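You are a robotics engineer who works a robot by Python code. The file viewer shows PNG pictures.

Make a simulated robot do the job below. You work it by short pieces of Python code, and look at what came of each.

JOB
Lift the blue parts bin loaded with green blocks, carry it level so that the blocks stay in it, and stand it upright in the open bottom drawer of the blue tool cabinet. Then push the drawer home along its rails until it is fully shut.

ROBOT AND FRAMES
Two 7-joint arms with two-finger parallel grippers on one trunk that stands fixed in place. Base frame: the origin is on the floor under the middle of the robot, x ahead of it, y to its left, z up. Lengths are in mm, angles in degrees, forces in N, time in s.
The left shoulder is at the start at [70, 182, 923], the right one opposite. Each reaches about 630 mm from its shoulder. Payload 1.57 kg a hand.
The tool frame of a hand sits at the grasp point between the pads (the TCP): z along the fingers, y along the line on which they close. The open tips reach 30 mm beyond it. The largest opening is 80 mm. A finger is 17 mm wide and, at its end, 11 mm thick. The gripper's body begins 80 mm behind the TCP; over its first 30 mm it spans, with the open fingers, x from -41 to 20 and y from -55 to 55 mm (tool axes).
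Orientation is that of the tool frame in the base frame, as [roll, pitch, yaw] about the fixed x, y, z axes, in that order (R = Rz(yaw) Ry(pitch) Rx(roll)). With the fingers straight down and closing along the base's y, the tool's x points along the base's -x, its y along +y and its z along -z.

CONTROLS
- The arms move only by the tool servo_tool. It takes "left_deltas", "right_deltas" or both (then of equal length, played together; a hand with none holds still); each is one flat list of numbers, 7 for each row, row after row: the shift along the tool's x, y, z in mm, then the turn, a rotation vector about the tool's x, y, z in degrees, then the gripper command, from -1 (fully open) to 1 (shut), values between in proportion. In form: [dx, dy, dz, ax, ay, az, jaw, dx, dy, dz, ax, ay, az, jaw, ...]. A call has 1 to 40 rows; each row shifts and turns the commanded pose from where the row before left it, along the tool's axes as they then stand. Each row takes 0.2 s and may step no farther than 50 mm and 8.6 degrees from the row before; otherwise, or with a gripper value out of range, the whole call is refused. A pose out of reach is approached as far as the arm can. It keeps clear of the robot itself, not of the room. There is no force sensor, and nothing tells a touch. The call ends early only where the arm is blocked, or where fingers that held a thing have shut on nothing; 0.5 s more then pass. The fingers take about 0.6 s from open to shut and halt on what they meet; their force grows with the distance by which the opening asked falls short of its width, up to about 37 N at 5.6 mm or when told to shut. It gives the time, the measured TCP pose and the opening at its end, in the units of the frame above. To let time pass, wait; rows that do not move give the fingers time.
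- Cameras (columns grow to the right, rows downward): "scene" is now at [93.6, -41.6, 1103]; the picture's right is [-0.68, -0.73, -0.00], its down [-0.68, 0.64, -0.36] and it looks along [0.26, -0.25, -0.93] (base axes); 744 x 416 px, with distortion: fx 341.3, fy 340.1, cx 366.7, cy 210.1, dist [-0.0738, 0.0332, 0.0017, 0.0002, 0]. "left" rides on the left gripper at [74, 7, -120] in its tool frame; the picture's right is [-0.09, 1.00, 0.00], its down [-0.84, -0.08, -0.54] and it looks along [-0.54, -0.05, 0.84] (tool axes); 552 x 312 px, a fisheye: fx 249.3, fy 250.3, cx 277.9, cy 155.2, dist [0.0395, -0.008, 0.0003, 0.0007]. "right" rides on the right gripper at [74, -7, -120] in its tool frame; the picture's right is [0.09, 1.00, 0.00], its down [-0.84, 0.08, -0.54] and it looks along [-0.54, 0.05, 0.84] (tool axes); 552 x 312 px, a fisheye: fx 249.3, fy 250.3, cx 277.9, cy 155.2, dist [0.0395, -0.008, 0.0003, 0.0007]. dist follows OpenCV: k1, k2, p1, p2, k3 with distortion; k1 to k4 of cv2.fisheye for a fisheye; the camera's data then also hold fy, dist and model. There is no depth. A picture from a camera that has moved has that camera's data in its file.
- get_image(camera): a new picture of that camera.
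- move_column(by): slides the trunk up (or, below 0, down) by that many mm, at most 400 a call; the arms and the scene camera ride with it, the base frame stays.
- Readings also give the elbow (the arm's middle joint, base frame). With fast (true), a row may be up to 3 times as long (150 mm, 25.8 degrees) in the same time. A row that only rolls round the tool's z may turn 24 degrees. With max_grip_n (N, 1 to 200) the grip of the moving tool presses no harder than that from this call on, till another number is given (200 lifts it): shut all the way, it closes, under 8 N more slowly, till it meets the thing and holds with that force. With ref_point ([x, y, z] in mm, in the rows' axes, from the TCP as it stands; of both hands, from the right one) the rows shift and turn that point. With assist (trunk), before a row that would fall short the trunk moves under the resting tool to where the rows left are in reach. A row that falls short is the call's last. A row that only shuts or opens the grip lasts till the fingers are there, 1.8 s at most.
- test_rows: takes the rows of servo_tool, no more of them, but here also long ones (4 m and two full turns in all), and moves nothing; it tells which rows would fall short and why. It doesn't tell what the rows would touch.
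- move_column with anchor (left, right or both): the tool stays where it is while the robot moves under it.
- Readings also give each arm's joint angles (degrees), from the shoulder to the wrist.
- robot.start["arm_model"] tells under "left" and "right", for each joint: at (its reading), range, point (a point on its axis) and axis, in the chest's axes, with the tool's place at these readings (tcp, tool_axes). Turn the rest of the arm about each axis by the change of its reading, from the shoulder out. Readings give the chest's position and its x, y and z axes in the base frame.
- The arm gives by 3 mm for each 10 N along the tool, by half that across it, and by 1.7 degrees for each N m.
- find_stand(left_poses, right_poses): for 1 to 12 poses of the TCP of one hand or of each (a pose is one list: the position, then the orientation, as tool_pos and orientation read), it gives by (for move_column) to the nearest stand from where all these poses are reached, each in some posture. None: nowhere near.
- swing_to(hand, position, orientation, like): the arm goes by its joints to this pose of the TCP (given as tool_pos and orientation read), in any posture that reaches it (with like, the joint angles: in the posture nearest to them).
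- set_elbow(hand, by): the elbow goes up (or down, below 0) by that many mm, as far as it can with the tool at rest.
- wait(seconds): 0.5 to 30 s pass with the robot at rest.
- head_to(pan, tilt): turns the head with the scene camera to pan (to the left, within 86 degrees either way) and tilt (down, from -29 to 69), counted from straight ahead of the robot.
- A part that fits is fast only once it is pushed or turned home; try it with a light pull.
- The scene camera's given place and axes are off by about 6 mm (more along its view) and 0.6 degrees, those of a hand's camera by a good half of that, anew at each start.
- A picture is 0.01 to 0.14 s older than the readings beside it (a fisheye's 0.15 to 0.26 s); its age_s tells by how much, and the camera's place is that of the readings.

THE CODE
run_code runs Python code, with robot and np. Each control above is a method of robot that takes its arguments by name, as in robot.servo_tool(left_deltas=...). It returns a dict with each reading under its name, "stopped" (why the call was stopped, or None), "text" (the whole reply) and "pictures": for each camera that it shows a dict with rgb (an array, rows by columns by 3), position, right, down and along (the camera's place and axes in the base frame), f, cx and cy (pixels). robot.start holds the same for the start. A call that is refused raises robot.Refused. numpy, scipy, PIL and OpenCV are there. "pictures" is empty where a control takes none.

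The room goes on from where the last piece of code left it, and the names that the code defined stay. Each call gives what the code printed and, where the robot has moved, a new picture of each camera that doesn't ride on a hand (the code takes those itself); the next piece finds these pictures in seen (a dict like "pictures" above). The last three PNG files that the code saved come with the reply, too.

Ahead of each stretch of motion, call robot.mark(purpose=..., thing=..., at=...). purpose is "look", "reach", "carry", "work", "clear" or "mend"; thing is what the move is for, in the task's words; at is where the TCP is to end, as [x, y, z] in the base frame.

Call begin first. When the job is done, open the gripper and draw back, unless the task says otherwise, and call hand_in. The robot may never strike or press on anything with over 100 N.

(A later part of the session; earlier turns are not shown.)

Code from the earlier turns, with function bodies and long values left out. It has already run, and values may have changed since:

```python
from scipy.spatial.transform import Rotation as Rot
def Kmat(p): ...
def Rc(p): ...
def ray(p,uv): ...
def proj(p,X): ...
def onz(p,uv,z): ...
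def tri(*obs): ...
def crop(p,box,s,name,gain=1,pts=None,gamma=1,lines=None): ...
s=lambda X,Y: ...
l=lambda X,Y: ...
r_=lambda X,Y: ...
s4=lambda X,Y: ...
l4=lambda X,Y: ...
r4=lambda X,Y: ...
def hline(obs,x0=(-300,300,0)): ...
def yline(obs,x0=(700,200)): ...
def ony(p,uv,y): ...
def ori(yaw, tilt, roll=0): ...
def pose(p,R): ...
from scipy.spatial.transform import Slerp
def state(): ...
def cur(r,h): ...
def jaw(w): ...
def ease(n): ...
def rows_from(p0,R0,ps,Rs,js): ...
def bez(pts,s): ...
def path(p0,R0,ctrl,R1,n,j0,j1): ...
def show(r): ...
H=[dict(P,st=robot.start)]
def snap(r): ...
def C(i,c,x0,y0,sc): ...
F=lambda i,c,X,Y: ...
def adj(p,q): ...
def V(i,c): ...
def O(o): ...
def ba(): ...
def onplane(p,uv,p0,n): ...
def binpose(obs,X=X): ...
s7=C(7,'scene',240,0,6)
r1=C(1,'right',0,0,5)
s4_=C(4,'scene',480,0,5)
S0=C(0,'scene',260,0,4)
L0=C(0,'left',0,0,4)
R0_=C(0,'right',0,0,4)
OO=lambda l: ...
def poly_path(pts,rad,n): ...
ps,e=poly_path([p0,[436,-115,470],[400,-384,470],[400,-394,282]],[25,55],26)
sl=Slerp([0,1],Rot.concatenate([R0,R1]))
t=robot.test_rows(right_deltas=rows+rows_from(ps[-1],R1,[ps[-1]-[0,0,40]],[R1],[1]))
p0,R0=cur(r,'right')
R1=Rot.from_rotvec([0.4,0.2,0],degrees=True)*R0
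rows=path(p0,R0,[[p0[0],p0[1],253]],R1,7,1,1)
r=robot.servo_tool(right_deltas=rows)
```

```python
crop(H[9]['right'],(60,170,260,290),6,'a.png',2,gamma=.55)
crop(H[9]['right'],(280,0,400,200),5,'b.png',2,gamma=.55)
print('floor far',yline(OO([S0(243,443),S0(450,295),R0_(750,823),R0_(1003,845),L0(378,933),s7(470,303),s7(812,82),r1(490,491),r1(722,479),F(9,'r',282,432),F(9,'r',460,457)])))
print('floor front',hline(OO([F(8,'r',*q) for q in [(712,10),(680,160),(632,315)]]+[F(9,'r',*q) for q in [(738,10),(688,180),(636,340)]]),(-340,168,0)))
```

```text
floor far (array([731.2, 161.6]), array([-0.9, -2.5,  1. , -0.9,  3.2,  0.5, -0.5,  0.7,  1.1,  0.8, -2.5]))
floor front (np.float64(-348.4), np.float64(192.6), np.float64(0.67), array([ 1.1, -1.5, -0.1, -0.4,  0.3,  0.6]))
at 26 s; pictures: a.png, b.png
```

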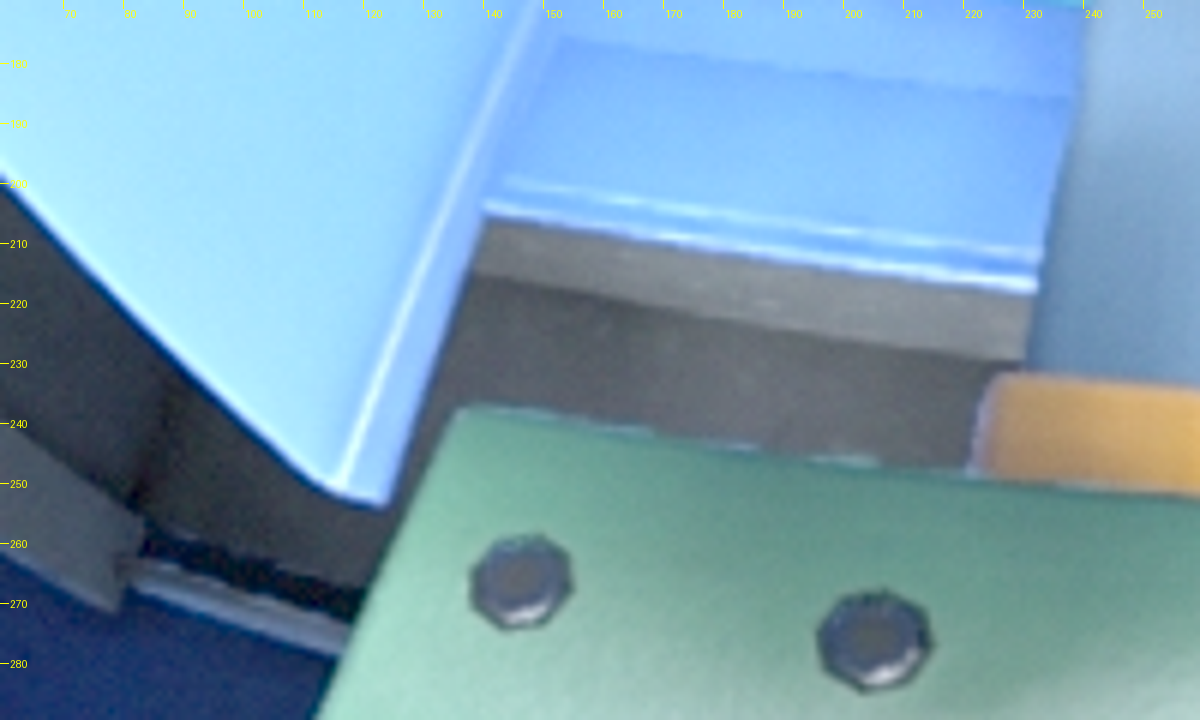

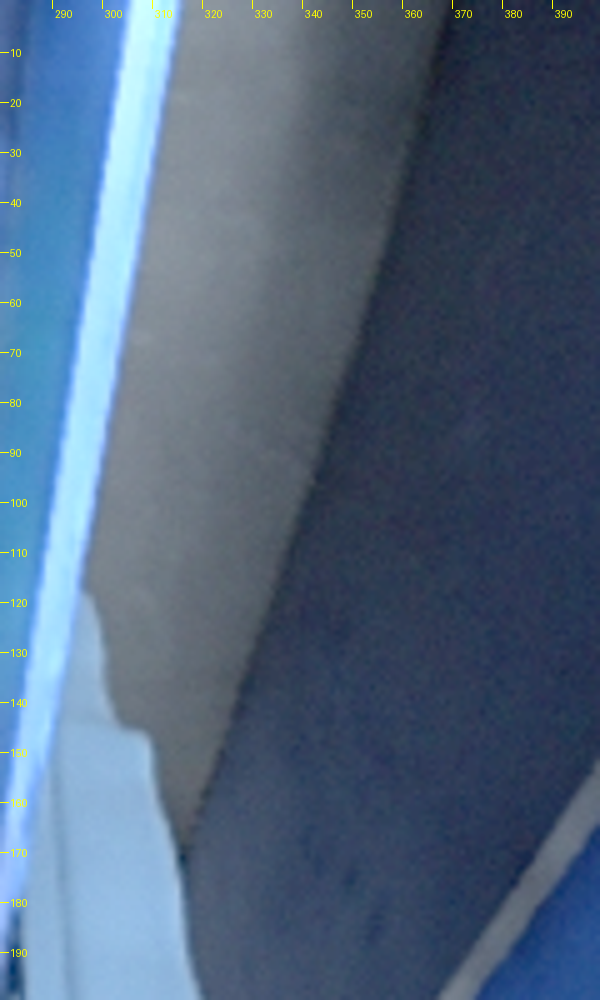

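```python
p0,R0=cur(r,'right')
rows=path(p0,R0,[p0-[0,0,10]],R0,4,1,1)
t=robot.test_rows(right_deltas=rows);print(t['text'])
if 'every row' in t['text']:
    r=robot.servo_tool(right_deltas=rows);show(r);d=snap(r)
```

```text
every row is in reach
{'stopped': None, 't': 27.6, 'left_tool_pos': [329.5, 159.9, 414.1], 'left_orientation': [-180.0, 22.1, 135.1], 'left_gripper_width': 80.2, 'left_joint angles': [8.5, 37.3, -11.9, 129.4, 49.2, -99.0, -7.0], 'left_elbow': [117.5, 313.0, 515.3], 'right_tool_pos': [398.1, -396.7, 248.3], 'right_orientation': [-178.0, 15.0, -179.0], 'right_gripper_width': 2.9, 'right_joint angles': [36.8, 39.1, -38.8, 28.7, 66.1, -47.2, -25.2], 'right_elbow': [189.2, -306.7, 554.1], "right joints allow a turn about the tool's z of": [200.0, -140.0], 'trunk travel left (down, up)': [-326.0, 614.0], 'chest position': [0.5, -0.4, 689.2], 'chest axes': [[1.0, 0.0, -0.0018], [0.0, 1.0, 0.0005], [0.0018, -0.0005, 1.0]], 'head pan, tilt': [-43.2, 68.8]}
at 28 s; pictures: scene, scene.png, left.png, right.png
```

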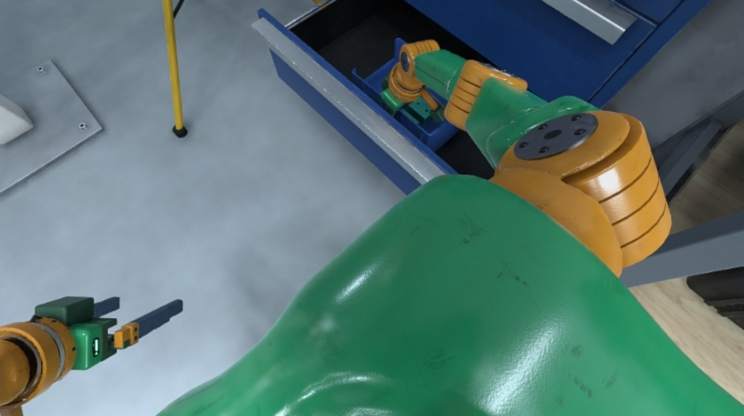

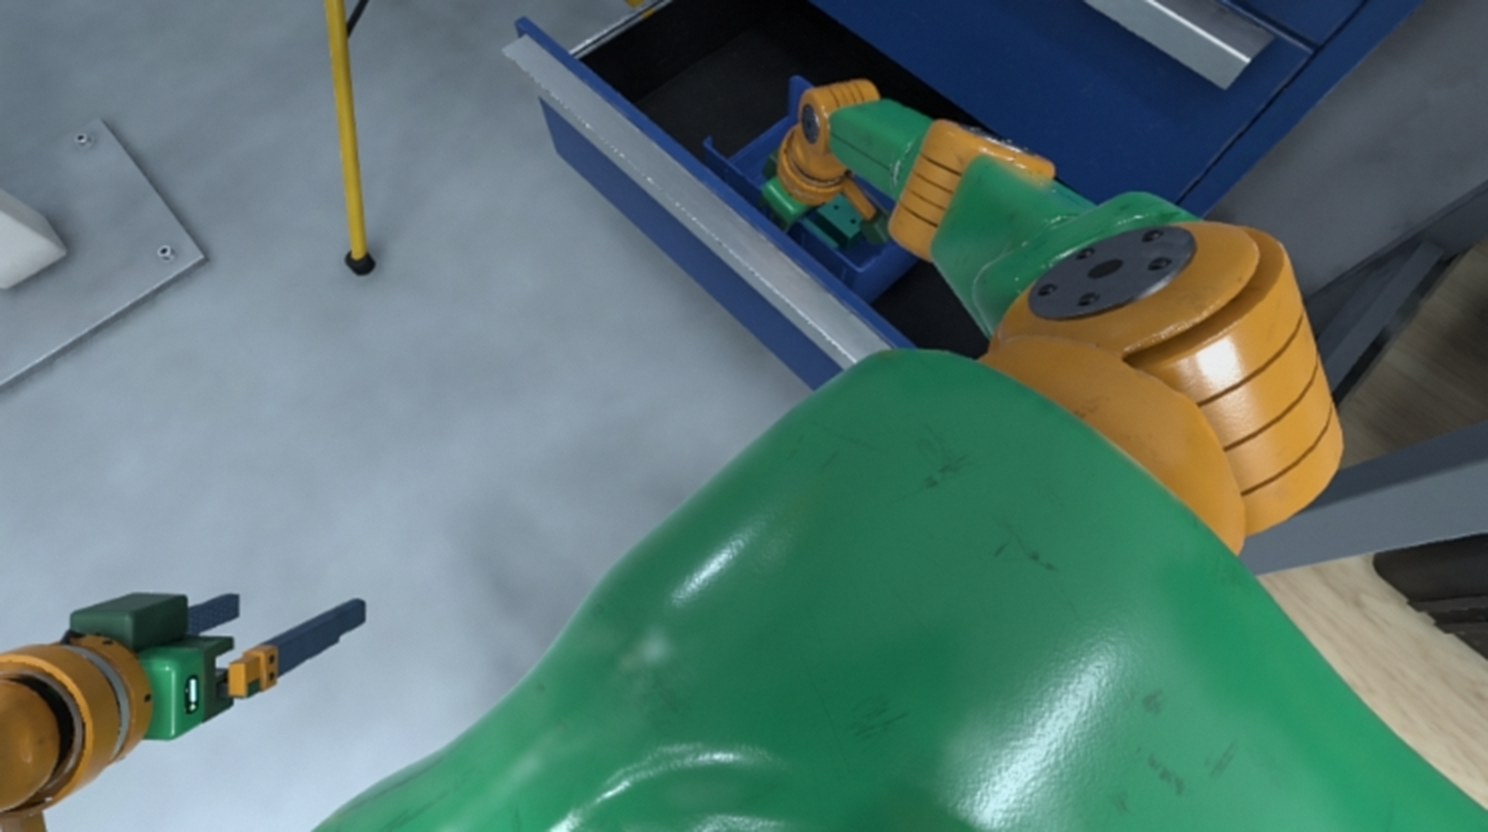

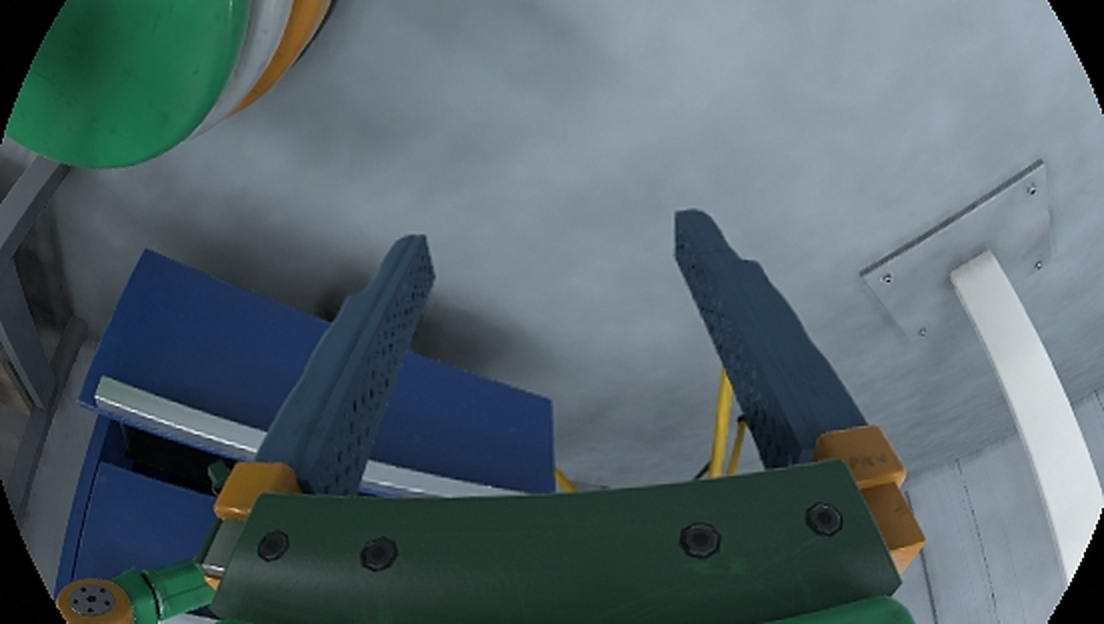

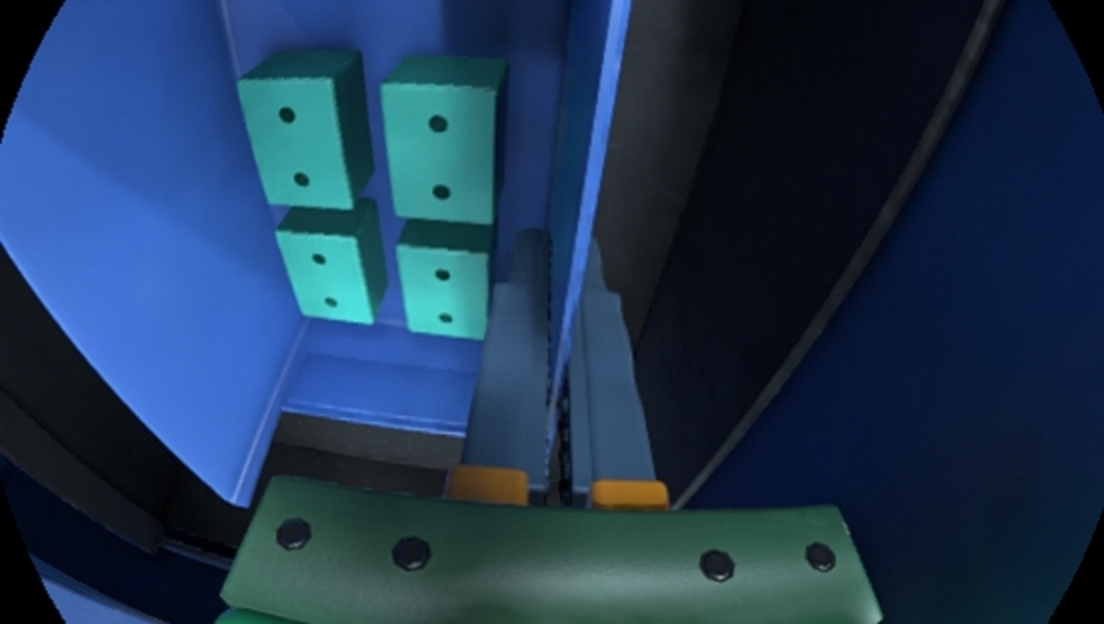

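```python
p0,R0=cur(r,'right'); p0=p0-[0,0,2]
RP=ori(0,12,-52)
print(RP.as_matrix().round(2))
N=20
ps,e=poly_path([p0,[398,-395,412],[415,-228,412],[418,-232,349]],[50,40],N)
sl=Slerp([0,1],Rot.concatenate([R0,RP]))
i0=int(np.argmax(ps[:,2]>335))
fr=np.clip((np.arange(N)-i0+1)/(N-1-i0),0,1);fr=0.5-0.5*np.cos(np.pi*fr)
js=[jaw(26) if i<=i0 else min(1,jaw(26)+(i-i0)*0.2) for i in range(N)]
js=[1 if j>jaw(13) else j for j in js]
rows=[0,0,0,0,0,0,jaw(26)]+rows_from(p0,R0,ps,[sl(f) for f in fr],js)
for p,f,j in zip(ps,fr,js): print(p.round(),round(f,2),round(j,2),(p+sl(f).apply([0,0,30])).round())
t=robot.test_rows(right_deltas=rows+rows_from(ps[-1],RP,[np.array([418,-512,349.])],[RP],[1]));print(t['text'])
if 'every row' in t['text']:
    robot.mark(purpose='clear',thing='blue parts bin',at=[398,-396,248])
    r=robot.servo_tool(right_deltas=rows[:7]);show(r);d=snap(r)
    if r['right_gripper_width']>20:
        robot.mark(purpose='reach',thing='bottom drawer',at=[418,-232,349])
        r=robot.servo_tool(right_deltas=rows[7:]);show(r);d=snap(r)
```

```text
[[-0.98  0.    0.21]
 [-0.16  0.62 -0.77]
 [-0.13 -0.79 -0.6 ]]
[ 398. -397.  249.] 0.0 0.35 [ 406. -398.  220.]
[ 398. -397.  255.] 0.0 0.35 [ 406. -398.  226.]
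[ 398. -396.  266.] 0.0 0.35 [ 406. -397.  237.]
[ 398. -396.  281.] 0.0 0.35 [ 406. -397.  252.]
[ 398. -396.  299.] 0.0 0.35 [ 406. -397.  270.]
[ 398. -396.  321.] 0.0 0.35 [ 406. -397.  292.]
[ 398. -396.  345.] 0.01 0.35 [ 406. -397.  316.]
[ 398. -395.  371.] 0.06 0.55 [ 406. -397.  342.]
[ 399. -385.  397.] 0.13 1 [ 407. -389.  368.]
[ 401. -361.  410.] 0.22 1 [ 409. -368.  382.]
[ 404. -333.  412.] 0.32 1 [ 412. -342.  384.]
[ 407. -306.  412.] 0.44 1 [ 414. -317.  385.]
[ 410. -279.  412.] 0.56 1 [ 417. -294.  387.]
[ 412. -255.  411.] 0.68 1 [ 419. -273.  387.]
[ 415. -237.  400.] 0.78 1 [ 421. -257.  378.]
[ 416. -231.  383.] 0.87 1 [ 423. -252.  363.]
[ 417. -231.  369.] 0.94 1 [ 423. -253.  349.]
[ 418. -231.  358.] 0.99 1 [ 424. -254.  339.]
[ 418. -232.  351.] 1.0 1 [ 424. -255.  333.]
[ 418. -232.  349.] 1.0 1 [ 424. -255.  331.]
every row is in reach
{'stopped': None, 't': 28.1, 'left_tool_pos': [329.7, 159.7, 414.1], 'left_orientation': [-180.0, 22.0, 135.1], 'left_gripper_width': 80.2, 'left_joint angles': [8.6, 37.3, -11.9, 129.4, 49.2, -99.0, -7.0], 'left_elbow': [117.5, 313.0, 515.3], 'right_tool_pos': [401.7, -398.1, 243.7], 'right_orientation': [-178.3, 15.5, -179.0], 'right_gripper_width': 25.7, 'right_joint angles': [39.0, 36.8, -37.8, 22.0, 67.7, -45.5, -30.6], 'right_elbow': [198.1, -301.3, 557.5], "right joints allow a turn about the tool's z of": [200.0, -140.0], 'trunk travel left (down, up)': [-326.0, 614.0], 'chest position': [0.6, -0.6, 689.0], 'chest axes': [[1.0, 0.0, -0.002], [0.0, 1.0, 0.0007], [0.002, -0.0007, 1.0]], 'head pan, tilt': [-43.2, 68.8]}
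{'stopped': None, 't': 33.1, 'left_tool_pos': [329.2, 159.4, 412.4], 'left_orientation': [-179.9, 22.1, 135.1], 'left_gripper_width': 80.2, 'left_joint angles': [8.6, 37.3, -11.9, 129.5, 49.3, -99.1, -7.0], 'left_elbow': [117.5, 313.0, 515.3], 'right_tool_pos': [420.0, -231.5, 347.5], 'right_orientation': [-127.1, 7.9, -170.6], 'right_gripper_width': 0.0, 'right_joint angles': [46.9, 10.0, -73.7, 58.3, 5.4, -104.3, 43.2], 'right_elbow': [233.4, -201.4, 541.5], "right joints allow a turn about the tool's z of": [150.0, -240.0], 'trunk travel left (down, up)': [-326.0, 614.0], 'chest position': [2.0, 0.3, 688.8], 'chest axes': [[1.0, 0.0, -0.0023], [0.0, 1.0, -0.0005], [0.0023, 0.0005, 1.0]], 'head pan, tilt': [-43.2, 68.8]}
at 33 s; pictures: scene, scene.png, left.png, right.png
```

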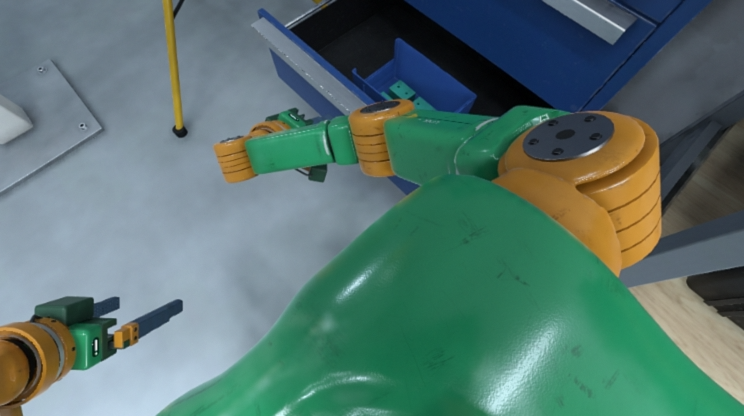

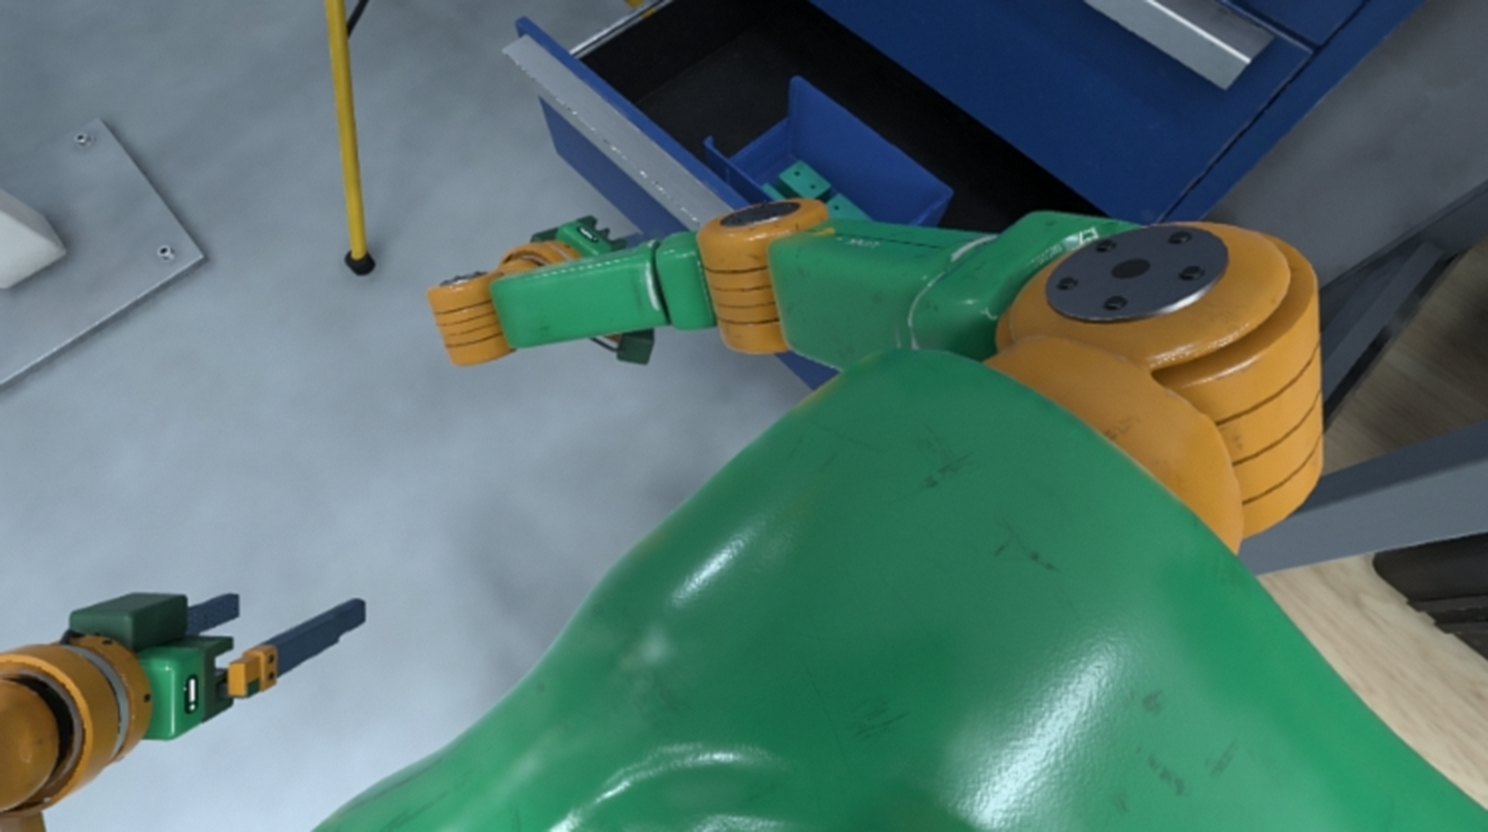

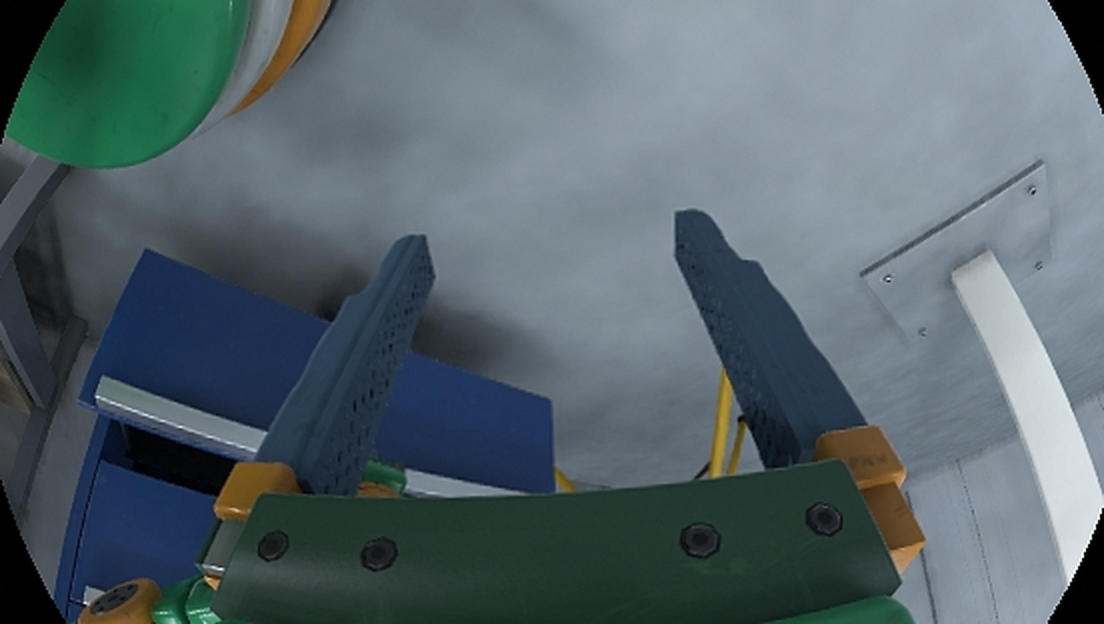

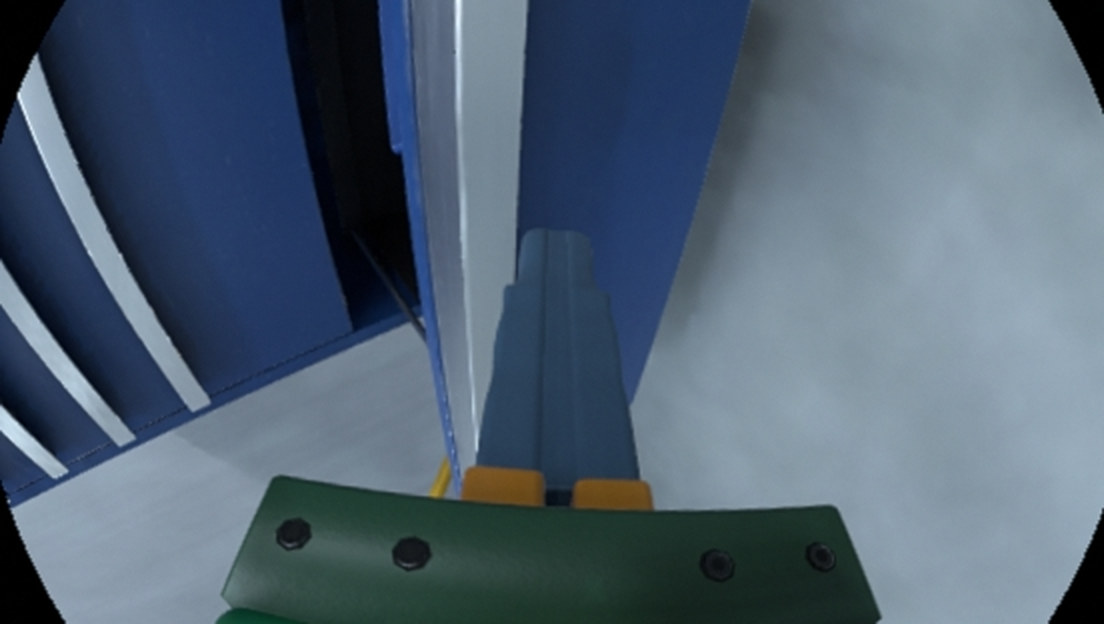

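```python
k=len(H)-1
print('handle top outer',hline(OO([L0(268,190),L0(388,533),L0(543,845),s7(75,152),s7(373,413),r1(722,30),r1(860,555),F(4,'s',656,1),F(4,'s',978,247),F(k,'r',459,20),F(k,'r',464,240),F(k,'r',475,430)])))
print('handle low outer',hline(OO([L0(311,176),L0(562,803),r1(757,5),r1(900,595),F(1,'l',183,204),F(7,'l',103,376),F(4,'s',622,1),F(4,'s',964,265),F(k,'r',528,10),F(k,'r',518,200)])))
print('front bottom',hline(OO([F(k,'r',751,5),F(k,'r',632,402),F(k,'l',146,250),F(k,'l',551,400),F(k,'s',557,151),F(k,'s',812,388)]),(-320,150,0)))
print('2nd handle lower edge',hline(OO([F(7,'s',1228,89),F(7,'s',1085,2),F(1,'l',125,421),r1(328,955),r1(3,522),R0_(40,195),R0_(388,1045),F(k,'r',37,55),F(k,'r',211,403)]),(-530,520,0)))
print('2nd drawer bottom',hline(OO([S0(352,162),S0(560,328),S0(970,672),L0(335,1040),R0_(388,10),R0_(405,200),R0_(538,795),s7(992,3),s7(1197,153),r1(143,42),r1(402,608),r1(460,712),s4_(735,3),s4_(905,100),F(k,'r',353,330),F(k,'r',280,5)])))
print('bin corners',onz(*O(F(k,'s',795,77)),287).round(),onz(*O(F(k,'s',952,192)),287).round(),onz(*O(F(k,'s',707,139)),287).round())
p0,R0=cur(r,'right');print('lead point',p0+R0.apply([8,-9,29]))
```

```text
handle top outer (np.float64(-288.8), np.float64(345.0), np.float64(0.0), array([ 0.4,  0.6,  1.1,  0.8,  0.5, -0.7, -1.4, -0.4, -0.3, -0.9, -0.6,
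        0.8]))
handle low outer (np.float64(-285.3), np.float64(325.2), np.float64(0.44), array([-1.6, -0.4, -1.5,  1.1,  2.1,  1.5,  1.9,  1.3, -2.3, -1.8]))
front bottom (np.float64(-318.2), np.float64(154.9), np.float64(-0.15), array([-3. , -2.4,  0.7,  0.9,  2.3,  1.7]))
2nd handle lower edge (np.float64(-536.7), np.float64(530.0), np.float64(0.09), array([ 0.8, -0.6,  1.4,  0.9, -0.9, -1. , -0. , -1. ,  0.4]))
2nd drawer bottom (np.float64(-567.1), np.float64(355.7), np.float64(-0.23), array([-0.3, -0.7, -4.7,  0.7,  1.5,  0.7,  0.9,  2.2,  0.5, -0.3, -1.8,
       -0.1,  1.7,  1.7, -1.4, -1.2]))
bin corners [ 523. -537.  287.] [ 291. -540.  287.] [ 522. -399.  287.]
lead point [ 418.24539491 -260.73798128  336.18356011]
at 33 s; pictures: none, as the robot has not moved
```

```python
p0,R0=cur(r,'right')
tgt=np.array([p0[0],-508,p0[2]+1])
rows=path(p0,R0,[tgt],R0,28,1,1)
robot.mark(purpose='work',thing='bottom drawer',at=[float(x) for x in tgt])
r=robot.servo_tool(right_deltas=rows);show(r);d=snap(r)
```

```text
{'stopped': None, 't': 39.0, 'left_tool_pos': [329.1, 159.5, 412.5], 'left_orientation': [-180.0, 22.1, 135.1], 'left_gripper_width': 80.2, 'left_joint angles': [8.8, 37.3, -12.0, 129.4, 49.3, -99.2, -6.9], 'left_elbow': [119.7, 311.0, 514.1], 'right_tool_pos': [419.9, -505.1, 348.0], 'right_orientation': [-127.7, 7.8, -170.7], 'right_gripper_width': 0.0, 'right_joint angles': [46.3, 43.6, -67.3, 44.2, 13.7, -60.4, 24.4], 'right_elbow': [200.3, -313.8, 574.3], "right joints allow a turn about the tool's z of": [160.0, -210.0], 'trunk travel left (down, up)': [-326.0, 614.0], 'chest position': [0.5, 0.5, 688.4], 'chest axes': [[1.0, 0.0005, -0.0018], [-0.0005, 1.0, -0.0004], [0.0018, 0.0004, 1.0]], 'head pan, tilt': [-43.2, 68.8]}
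at 39 s; pictures: scene, scene.png, left.png, right.png
```

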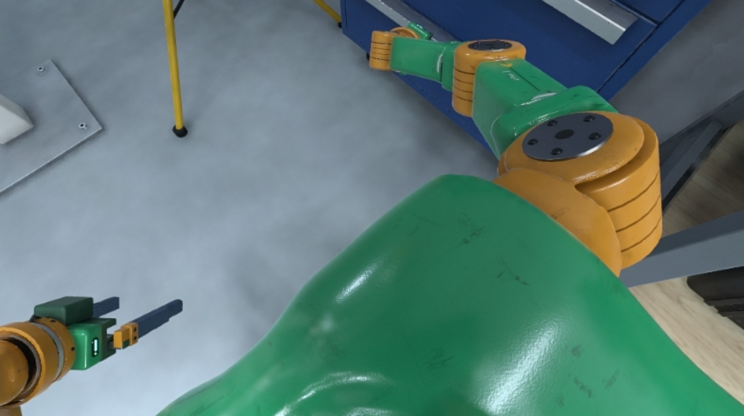

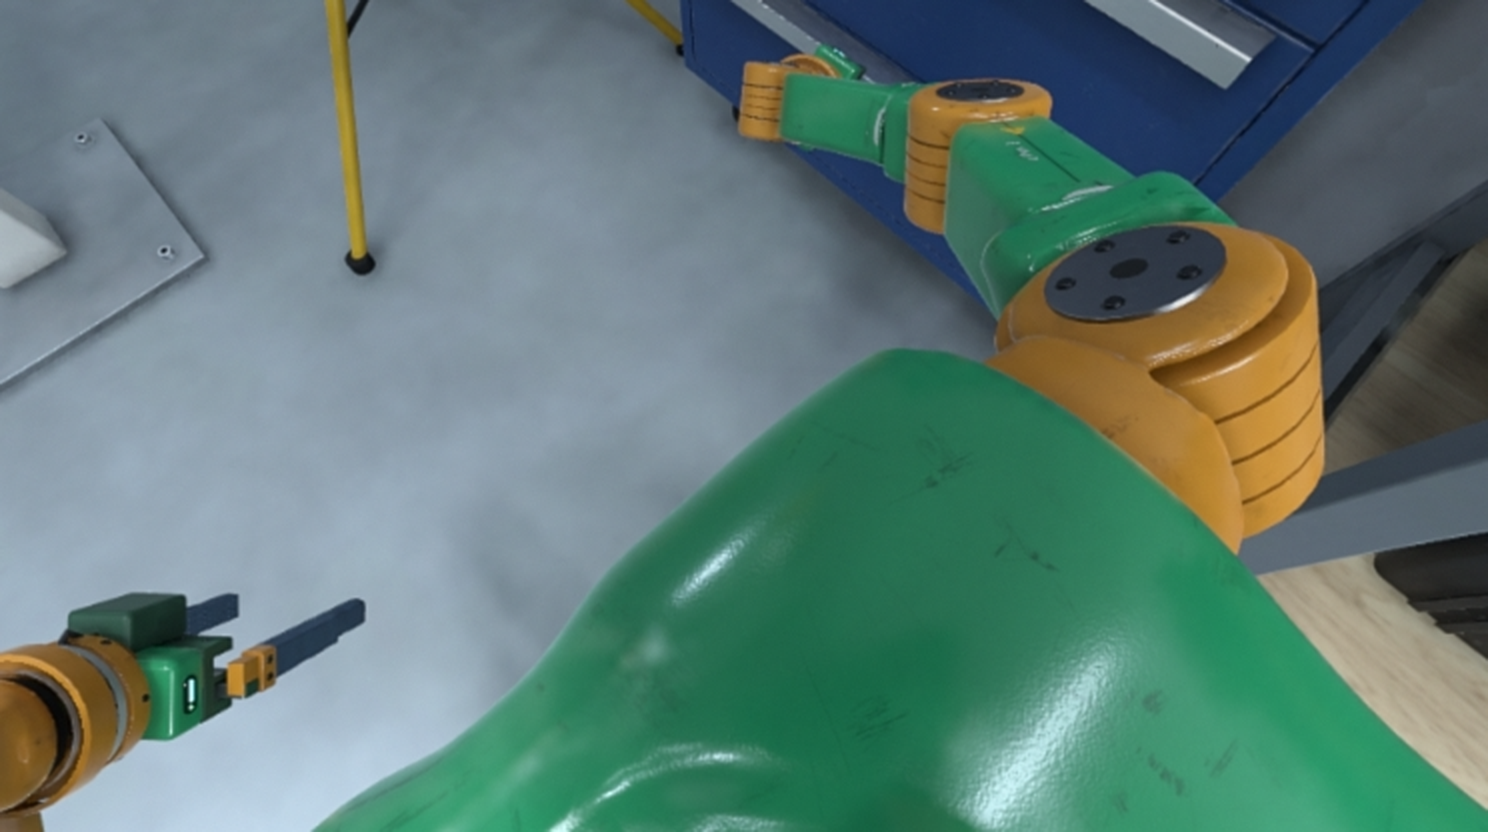

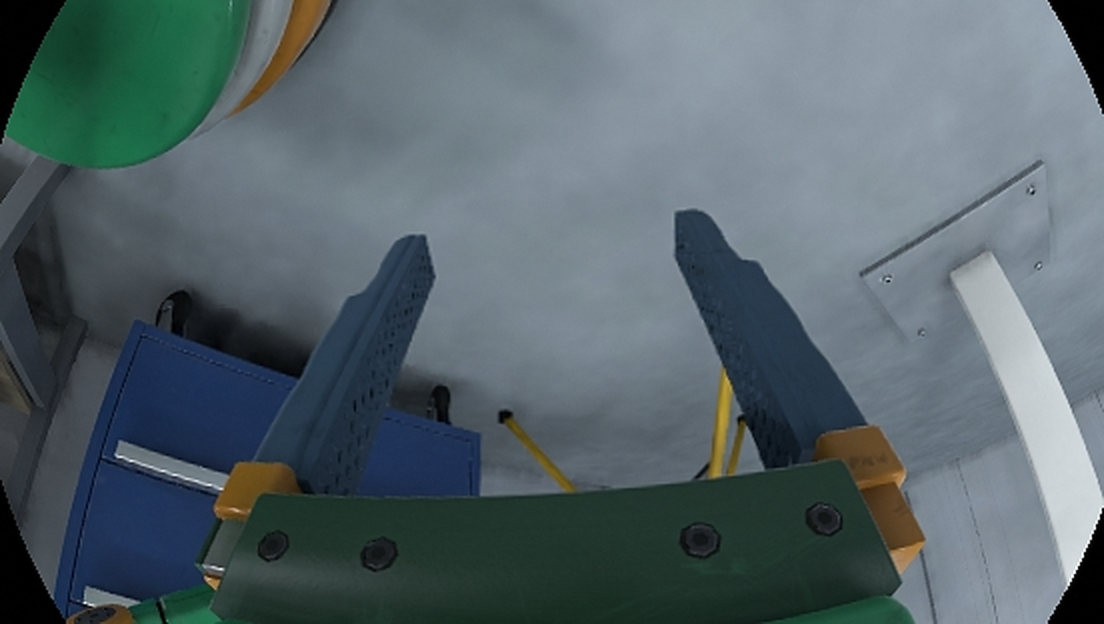

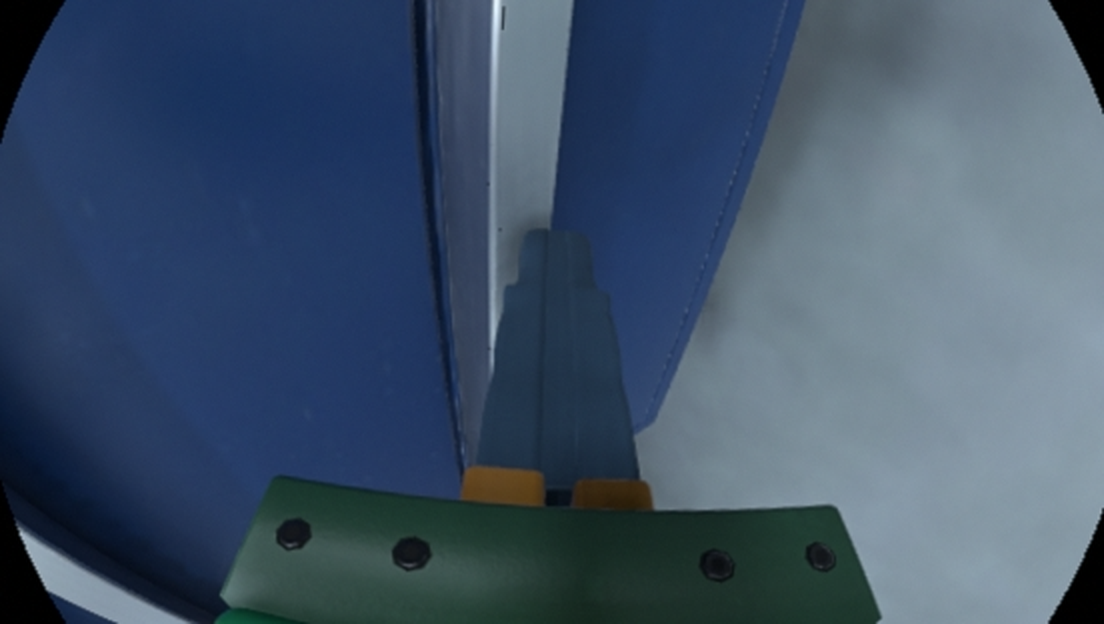

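```python
k=len(H)-1
crop(H[k]['right'],(190,0,300,100),10,'a.png',1.6,gamma=.7)
crop(H[k]['left'],(20,140,130,312),6,'b.png',1.6,gamma=.7)
crop(H[k]['right'],(290,100,400,230),8,'c.png',1.6,gamma=.7)
```

```text
at 39 s; pictures: a.png, b.png, c.png
```

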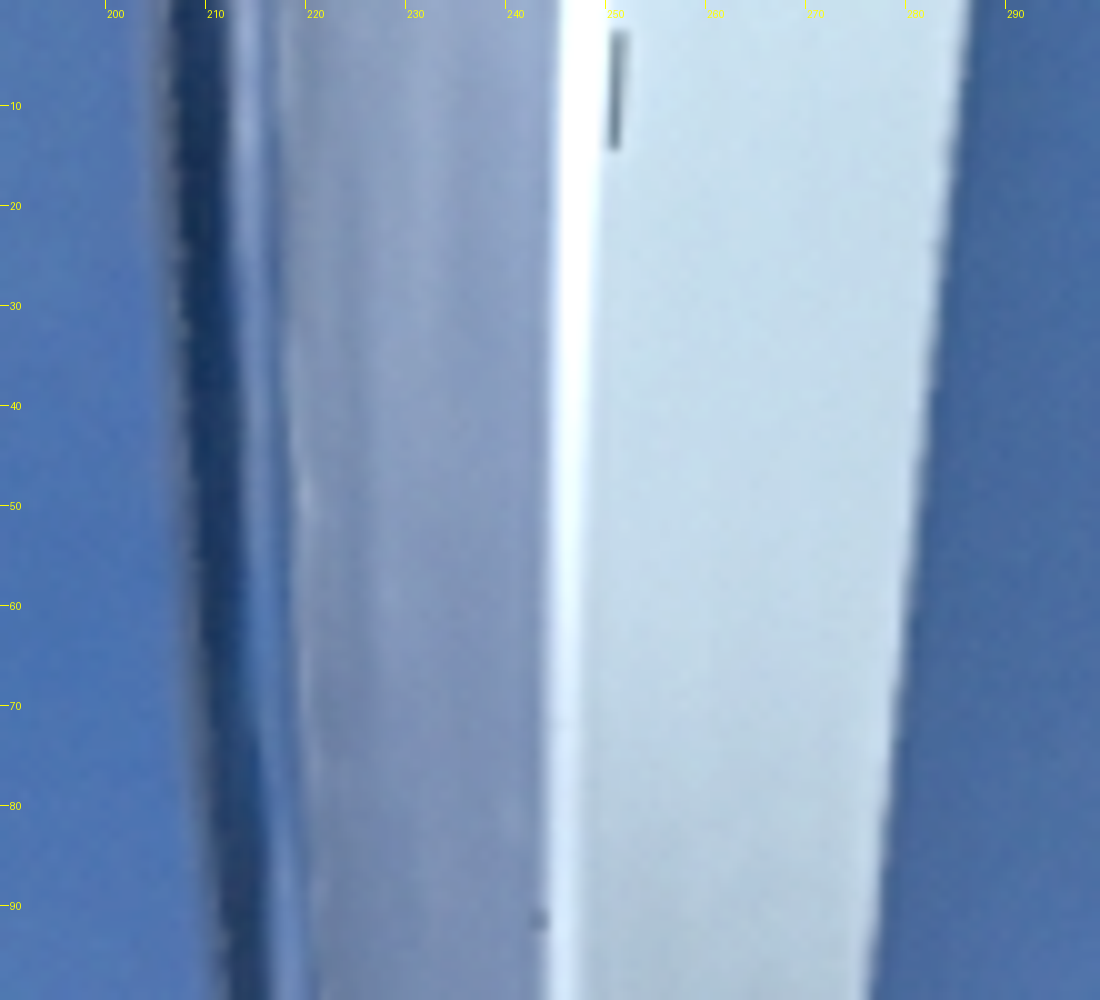

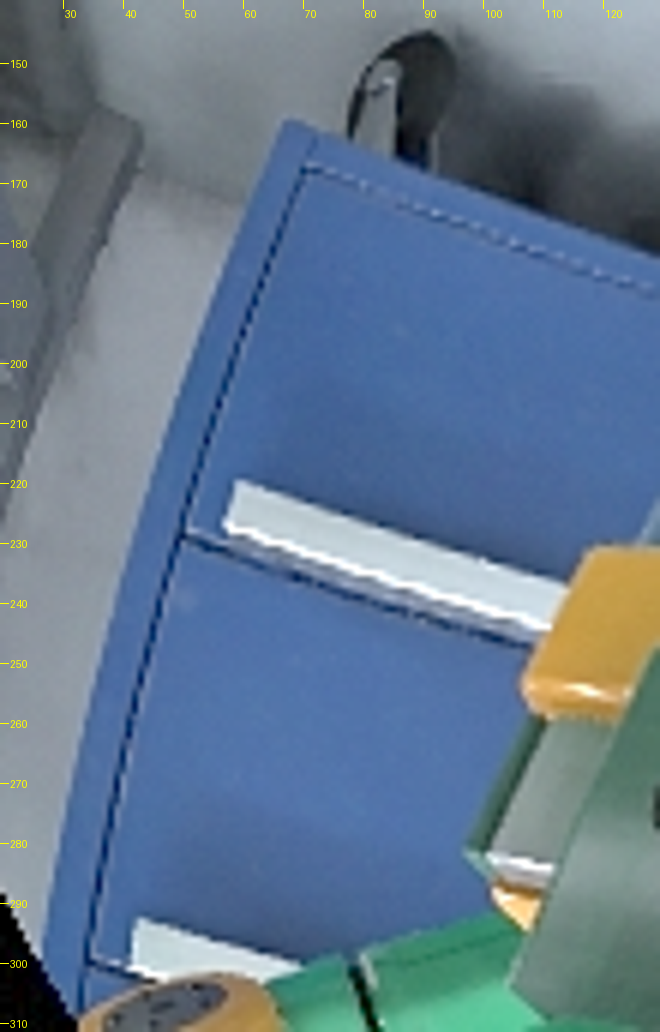

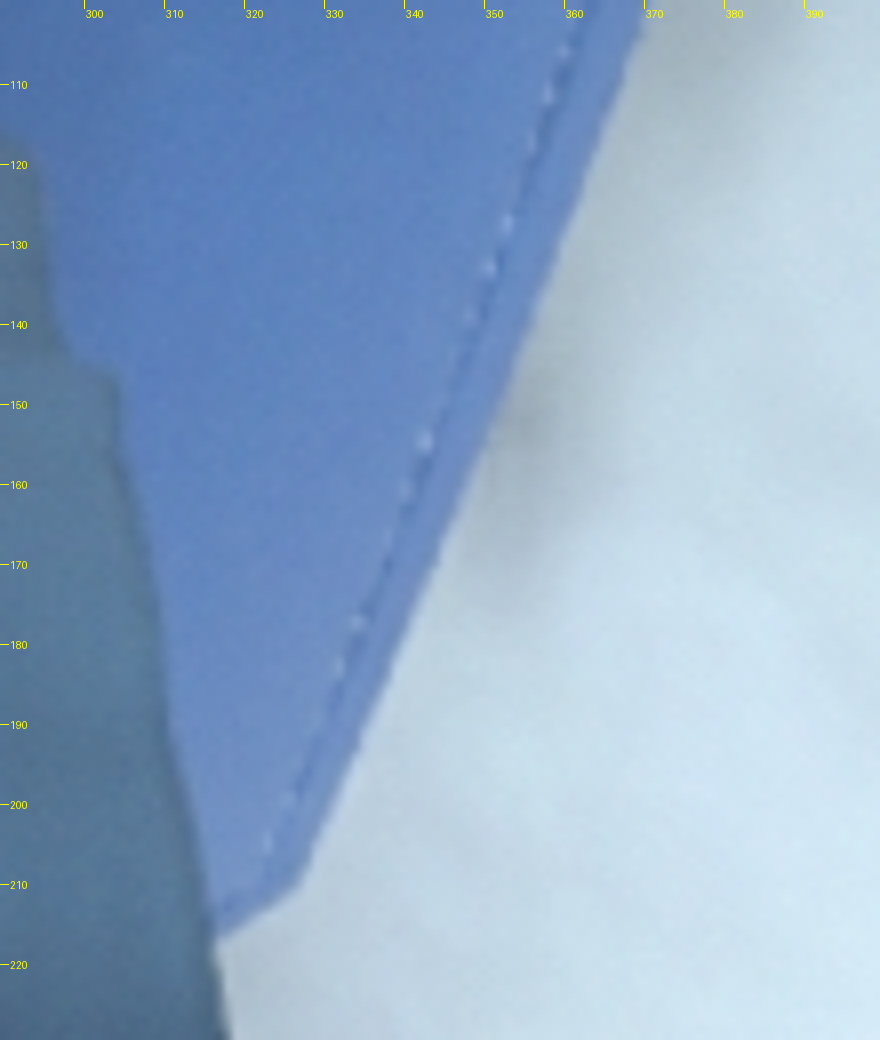

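```python
p0,R0=cur(r,'right')
r=robot.servo_tool(right_deltas=path(p0,R0,[p0-[0,4,0]],R0,3,1,1));show(r);d=snap(r)
k=len(H)-1
crop(H[k]['right'],(190,0,300,100),10,'a.png',1.6,gamma=.7)
for i in (k-1,k): print(H[i]['right']['rgb'][10:16,200:222].mean((0,2)).round())
```

```text
{'stopped': None, 't': 39.8, 'left_tool_pos': [329.2, 160.9, 413.0], 'left_orientation': [-179.8, 22.2, 135.4], 'left_gripper_width': 80.2, 'left_joint angles': [8.8, 37.2, -12.0, 129.4, 49.3, -99.2, -6.9], 'left_elbow': [119.7, 311.0, 514.1], 'right_tool_pos': [420.0, -505.3, 348.2], 'right_orientation': [-128.1, 7.8, -170.9], 'right_gripper_width': 0.0, 'right_joint angles': [46.5, 43.2, -67.0, 43.1, 14.2, -59.8, 23.7], 'right_elbow': [202.5, -314.3, 576.0], "right joints allow a turn about the tool's z of": [160.0, -210.0], 'trunk travel left (down, up)': [-326.0, 614.0], 'chest position': [0.2, 0.8, 687.9], 'chest axes': [[1.0, 0.0007, -0.0013], [-0.0007, 1.0, -0.0018], [0.0013, 0.0018, 1.0]], 'head pan, tilt': [-43.2, 68.8]}
[59. 59. 58. 60. 60. 53. 46. 33. 19. 19. 20. 21. 33. 66. 89. 82. 64. 59.
 70. 74. 72. 72.]
[63. 62. 62. 64. 64. 56. 46. 31. 19. 20. 22. 23. 38. 74. 94. 83. 64. 65.
 76. 78. 75. 76.]
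at 40 s; pictures: scene, left.png, right.png, a.png
```

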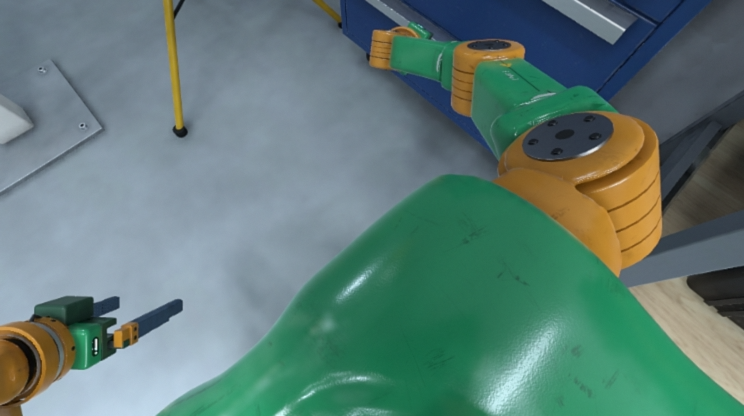

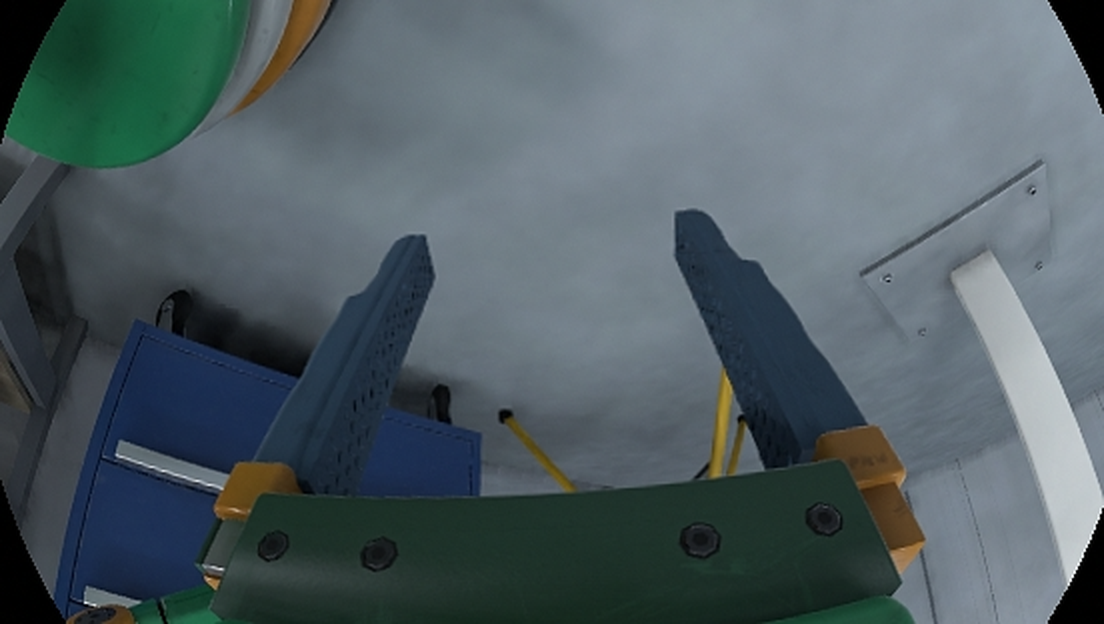

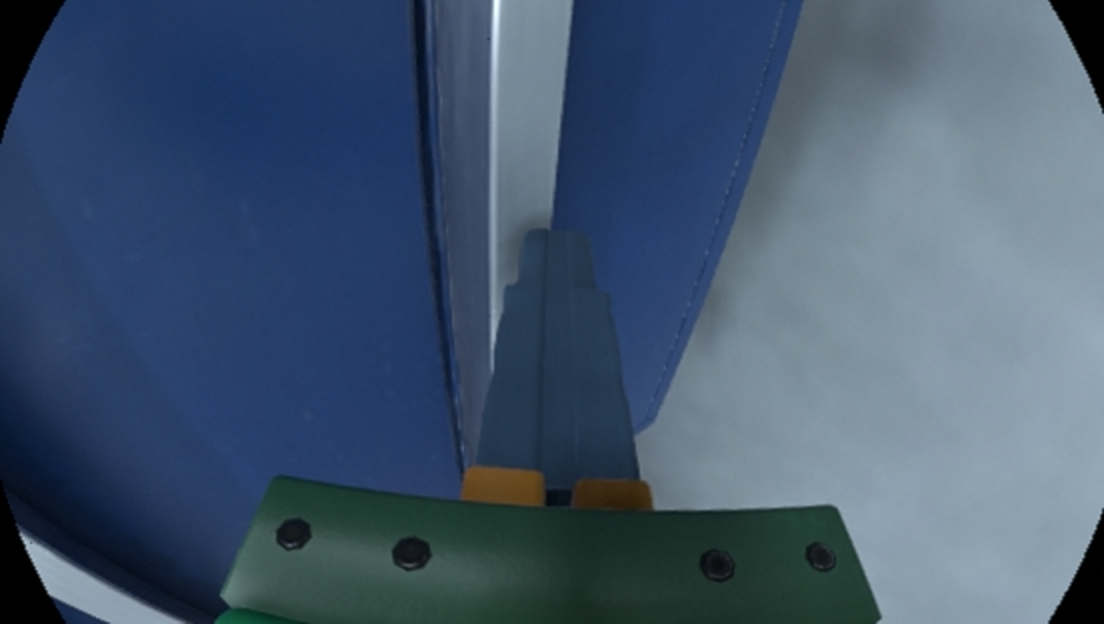

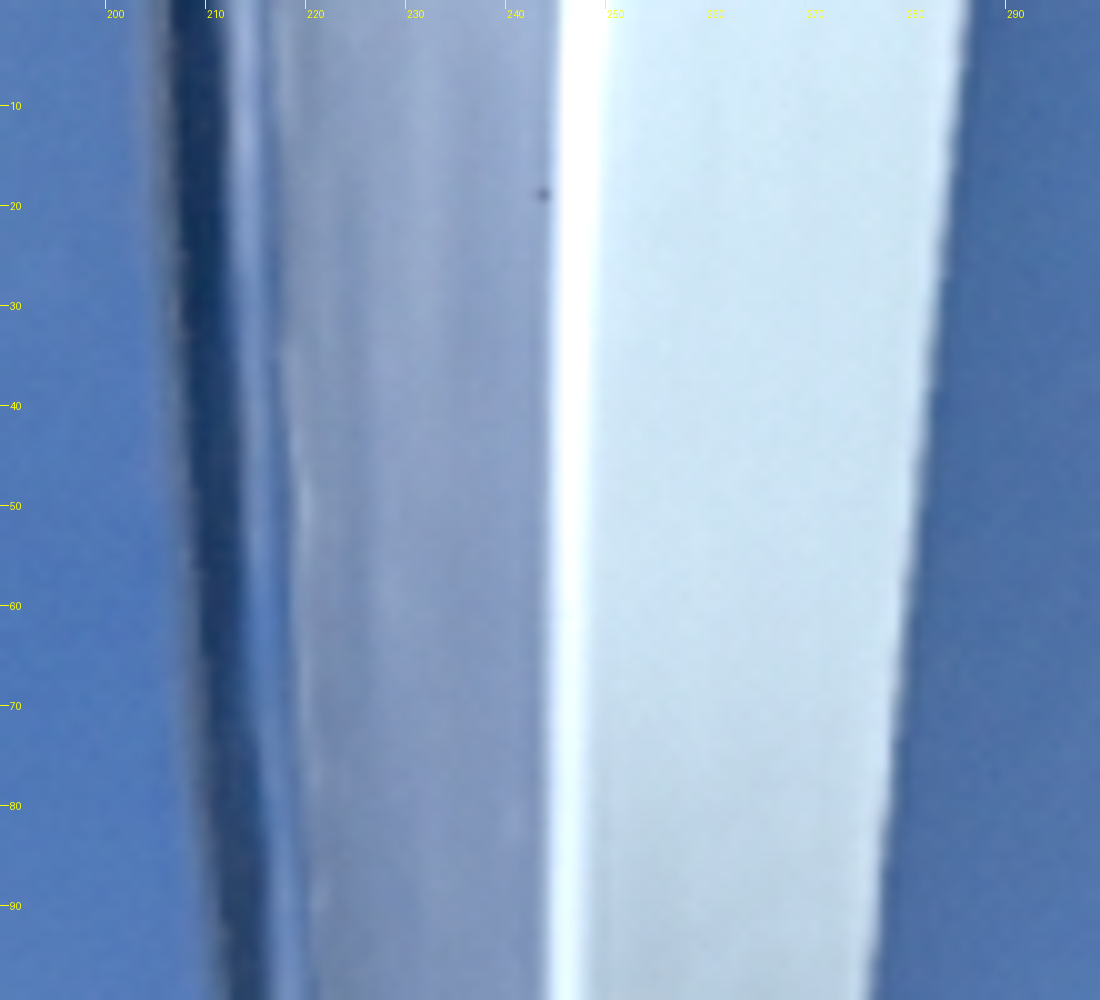

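```python
p0,R0=cur(r,'right')
tgt=np.array([400,-335,400.]);R1=ori(0,12,-35)
e=ease(10);sl=Slerp([0,1],Rot.concatenate([R0,R1]))
ps=[bez([p0,p0+[0,80,0],tgt],x) for x in e]
js=[1,1,1,1,.4,-.2,-.7,-1,-1,-1]
robot.mark(purpose='clear',thing='bottom drawer',at=[400,-340,400])
r=robot.servo_tool(right_deltas=rows_from(p0,R0,ps,[sl(min(x,1)) for x in e],js));show(r);d=snap(r)
crop(H[-1]['left'],(20,140,130,312),6,'b.png',1.6,gamma=.7)
```

```text
{'stopped': None, 't': 42.1, 'left_tool_pos': [329.0, 159.3, 413.9], 'left_orientation': [-179.9, 22.2, 135.3], 'left_gripper_width': 80.2, 'left_joint angles': [8.5, 37.4, -11.9, 129.4, 49.3, -99.0, -7.0], 'left_elbow': [119.8, 314.0, 517.1], 'right_tool_pos': [398.6, -341.4, 396.2], 'right_orientation': [-143.1, 9.9, -172.3], 'right_gripper_width': 80.2, 'right_joint angles': [46.2, 50.5, -62.5, 97.3, 27.2, -98.6, 35.7], 'right_elbow': [189.6, -339.7, 588.5], "right joints allow a turn about the tool's z of": [200.0, -230.0], 'trunk travel left (down, up)': [-326.0, 614.0], 'chest position': [0.4, -0.9, 688.3], 'chest axes': [[1.0, 0.0, -0.0021], [0.0, 1.0, 0.0003], [0.0021, -0.0003, 1.0]], 'head pan, tilt': [-43.2, 68.8]}
at 42 s; pictures: scene, left.png, right.png, b.png
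```

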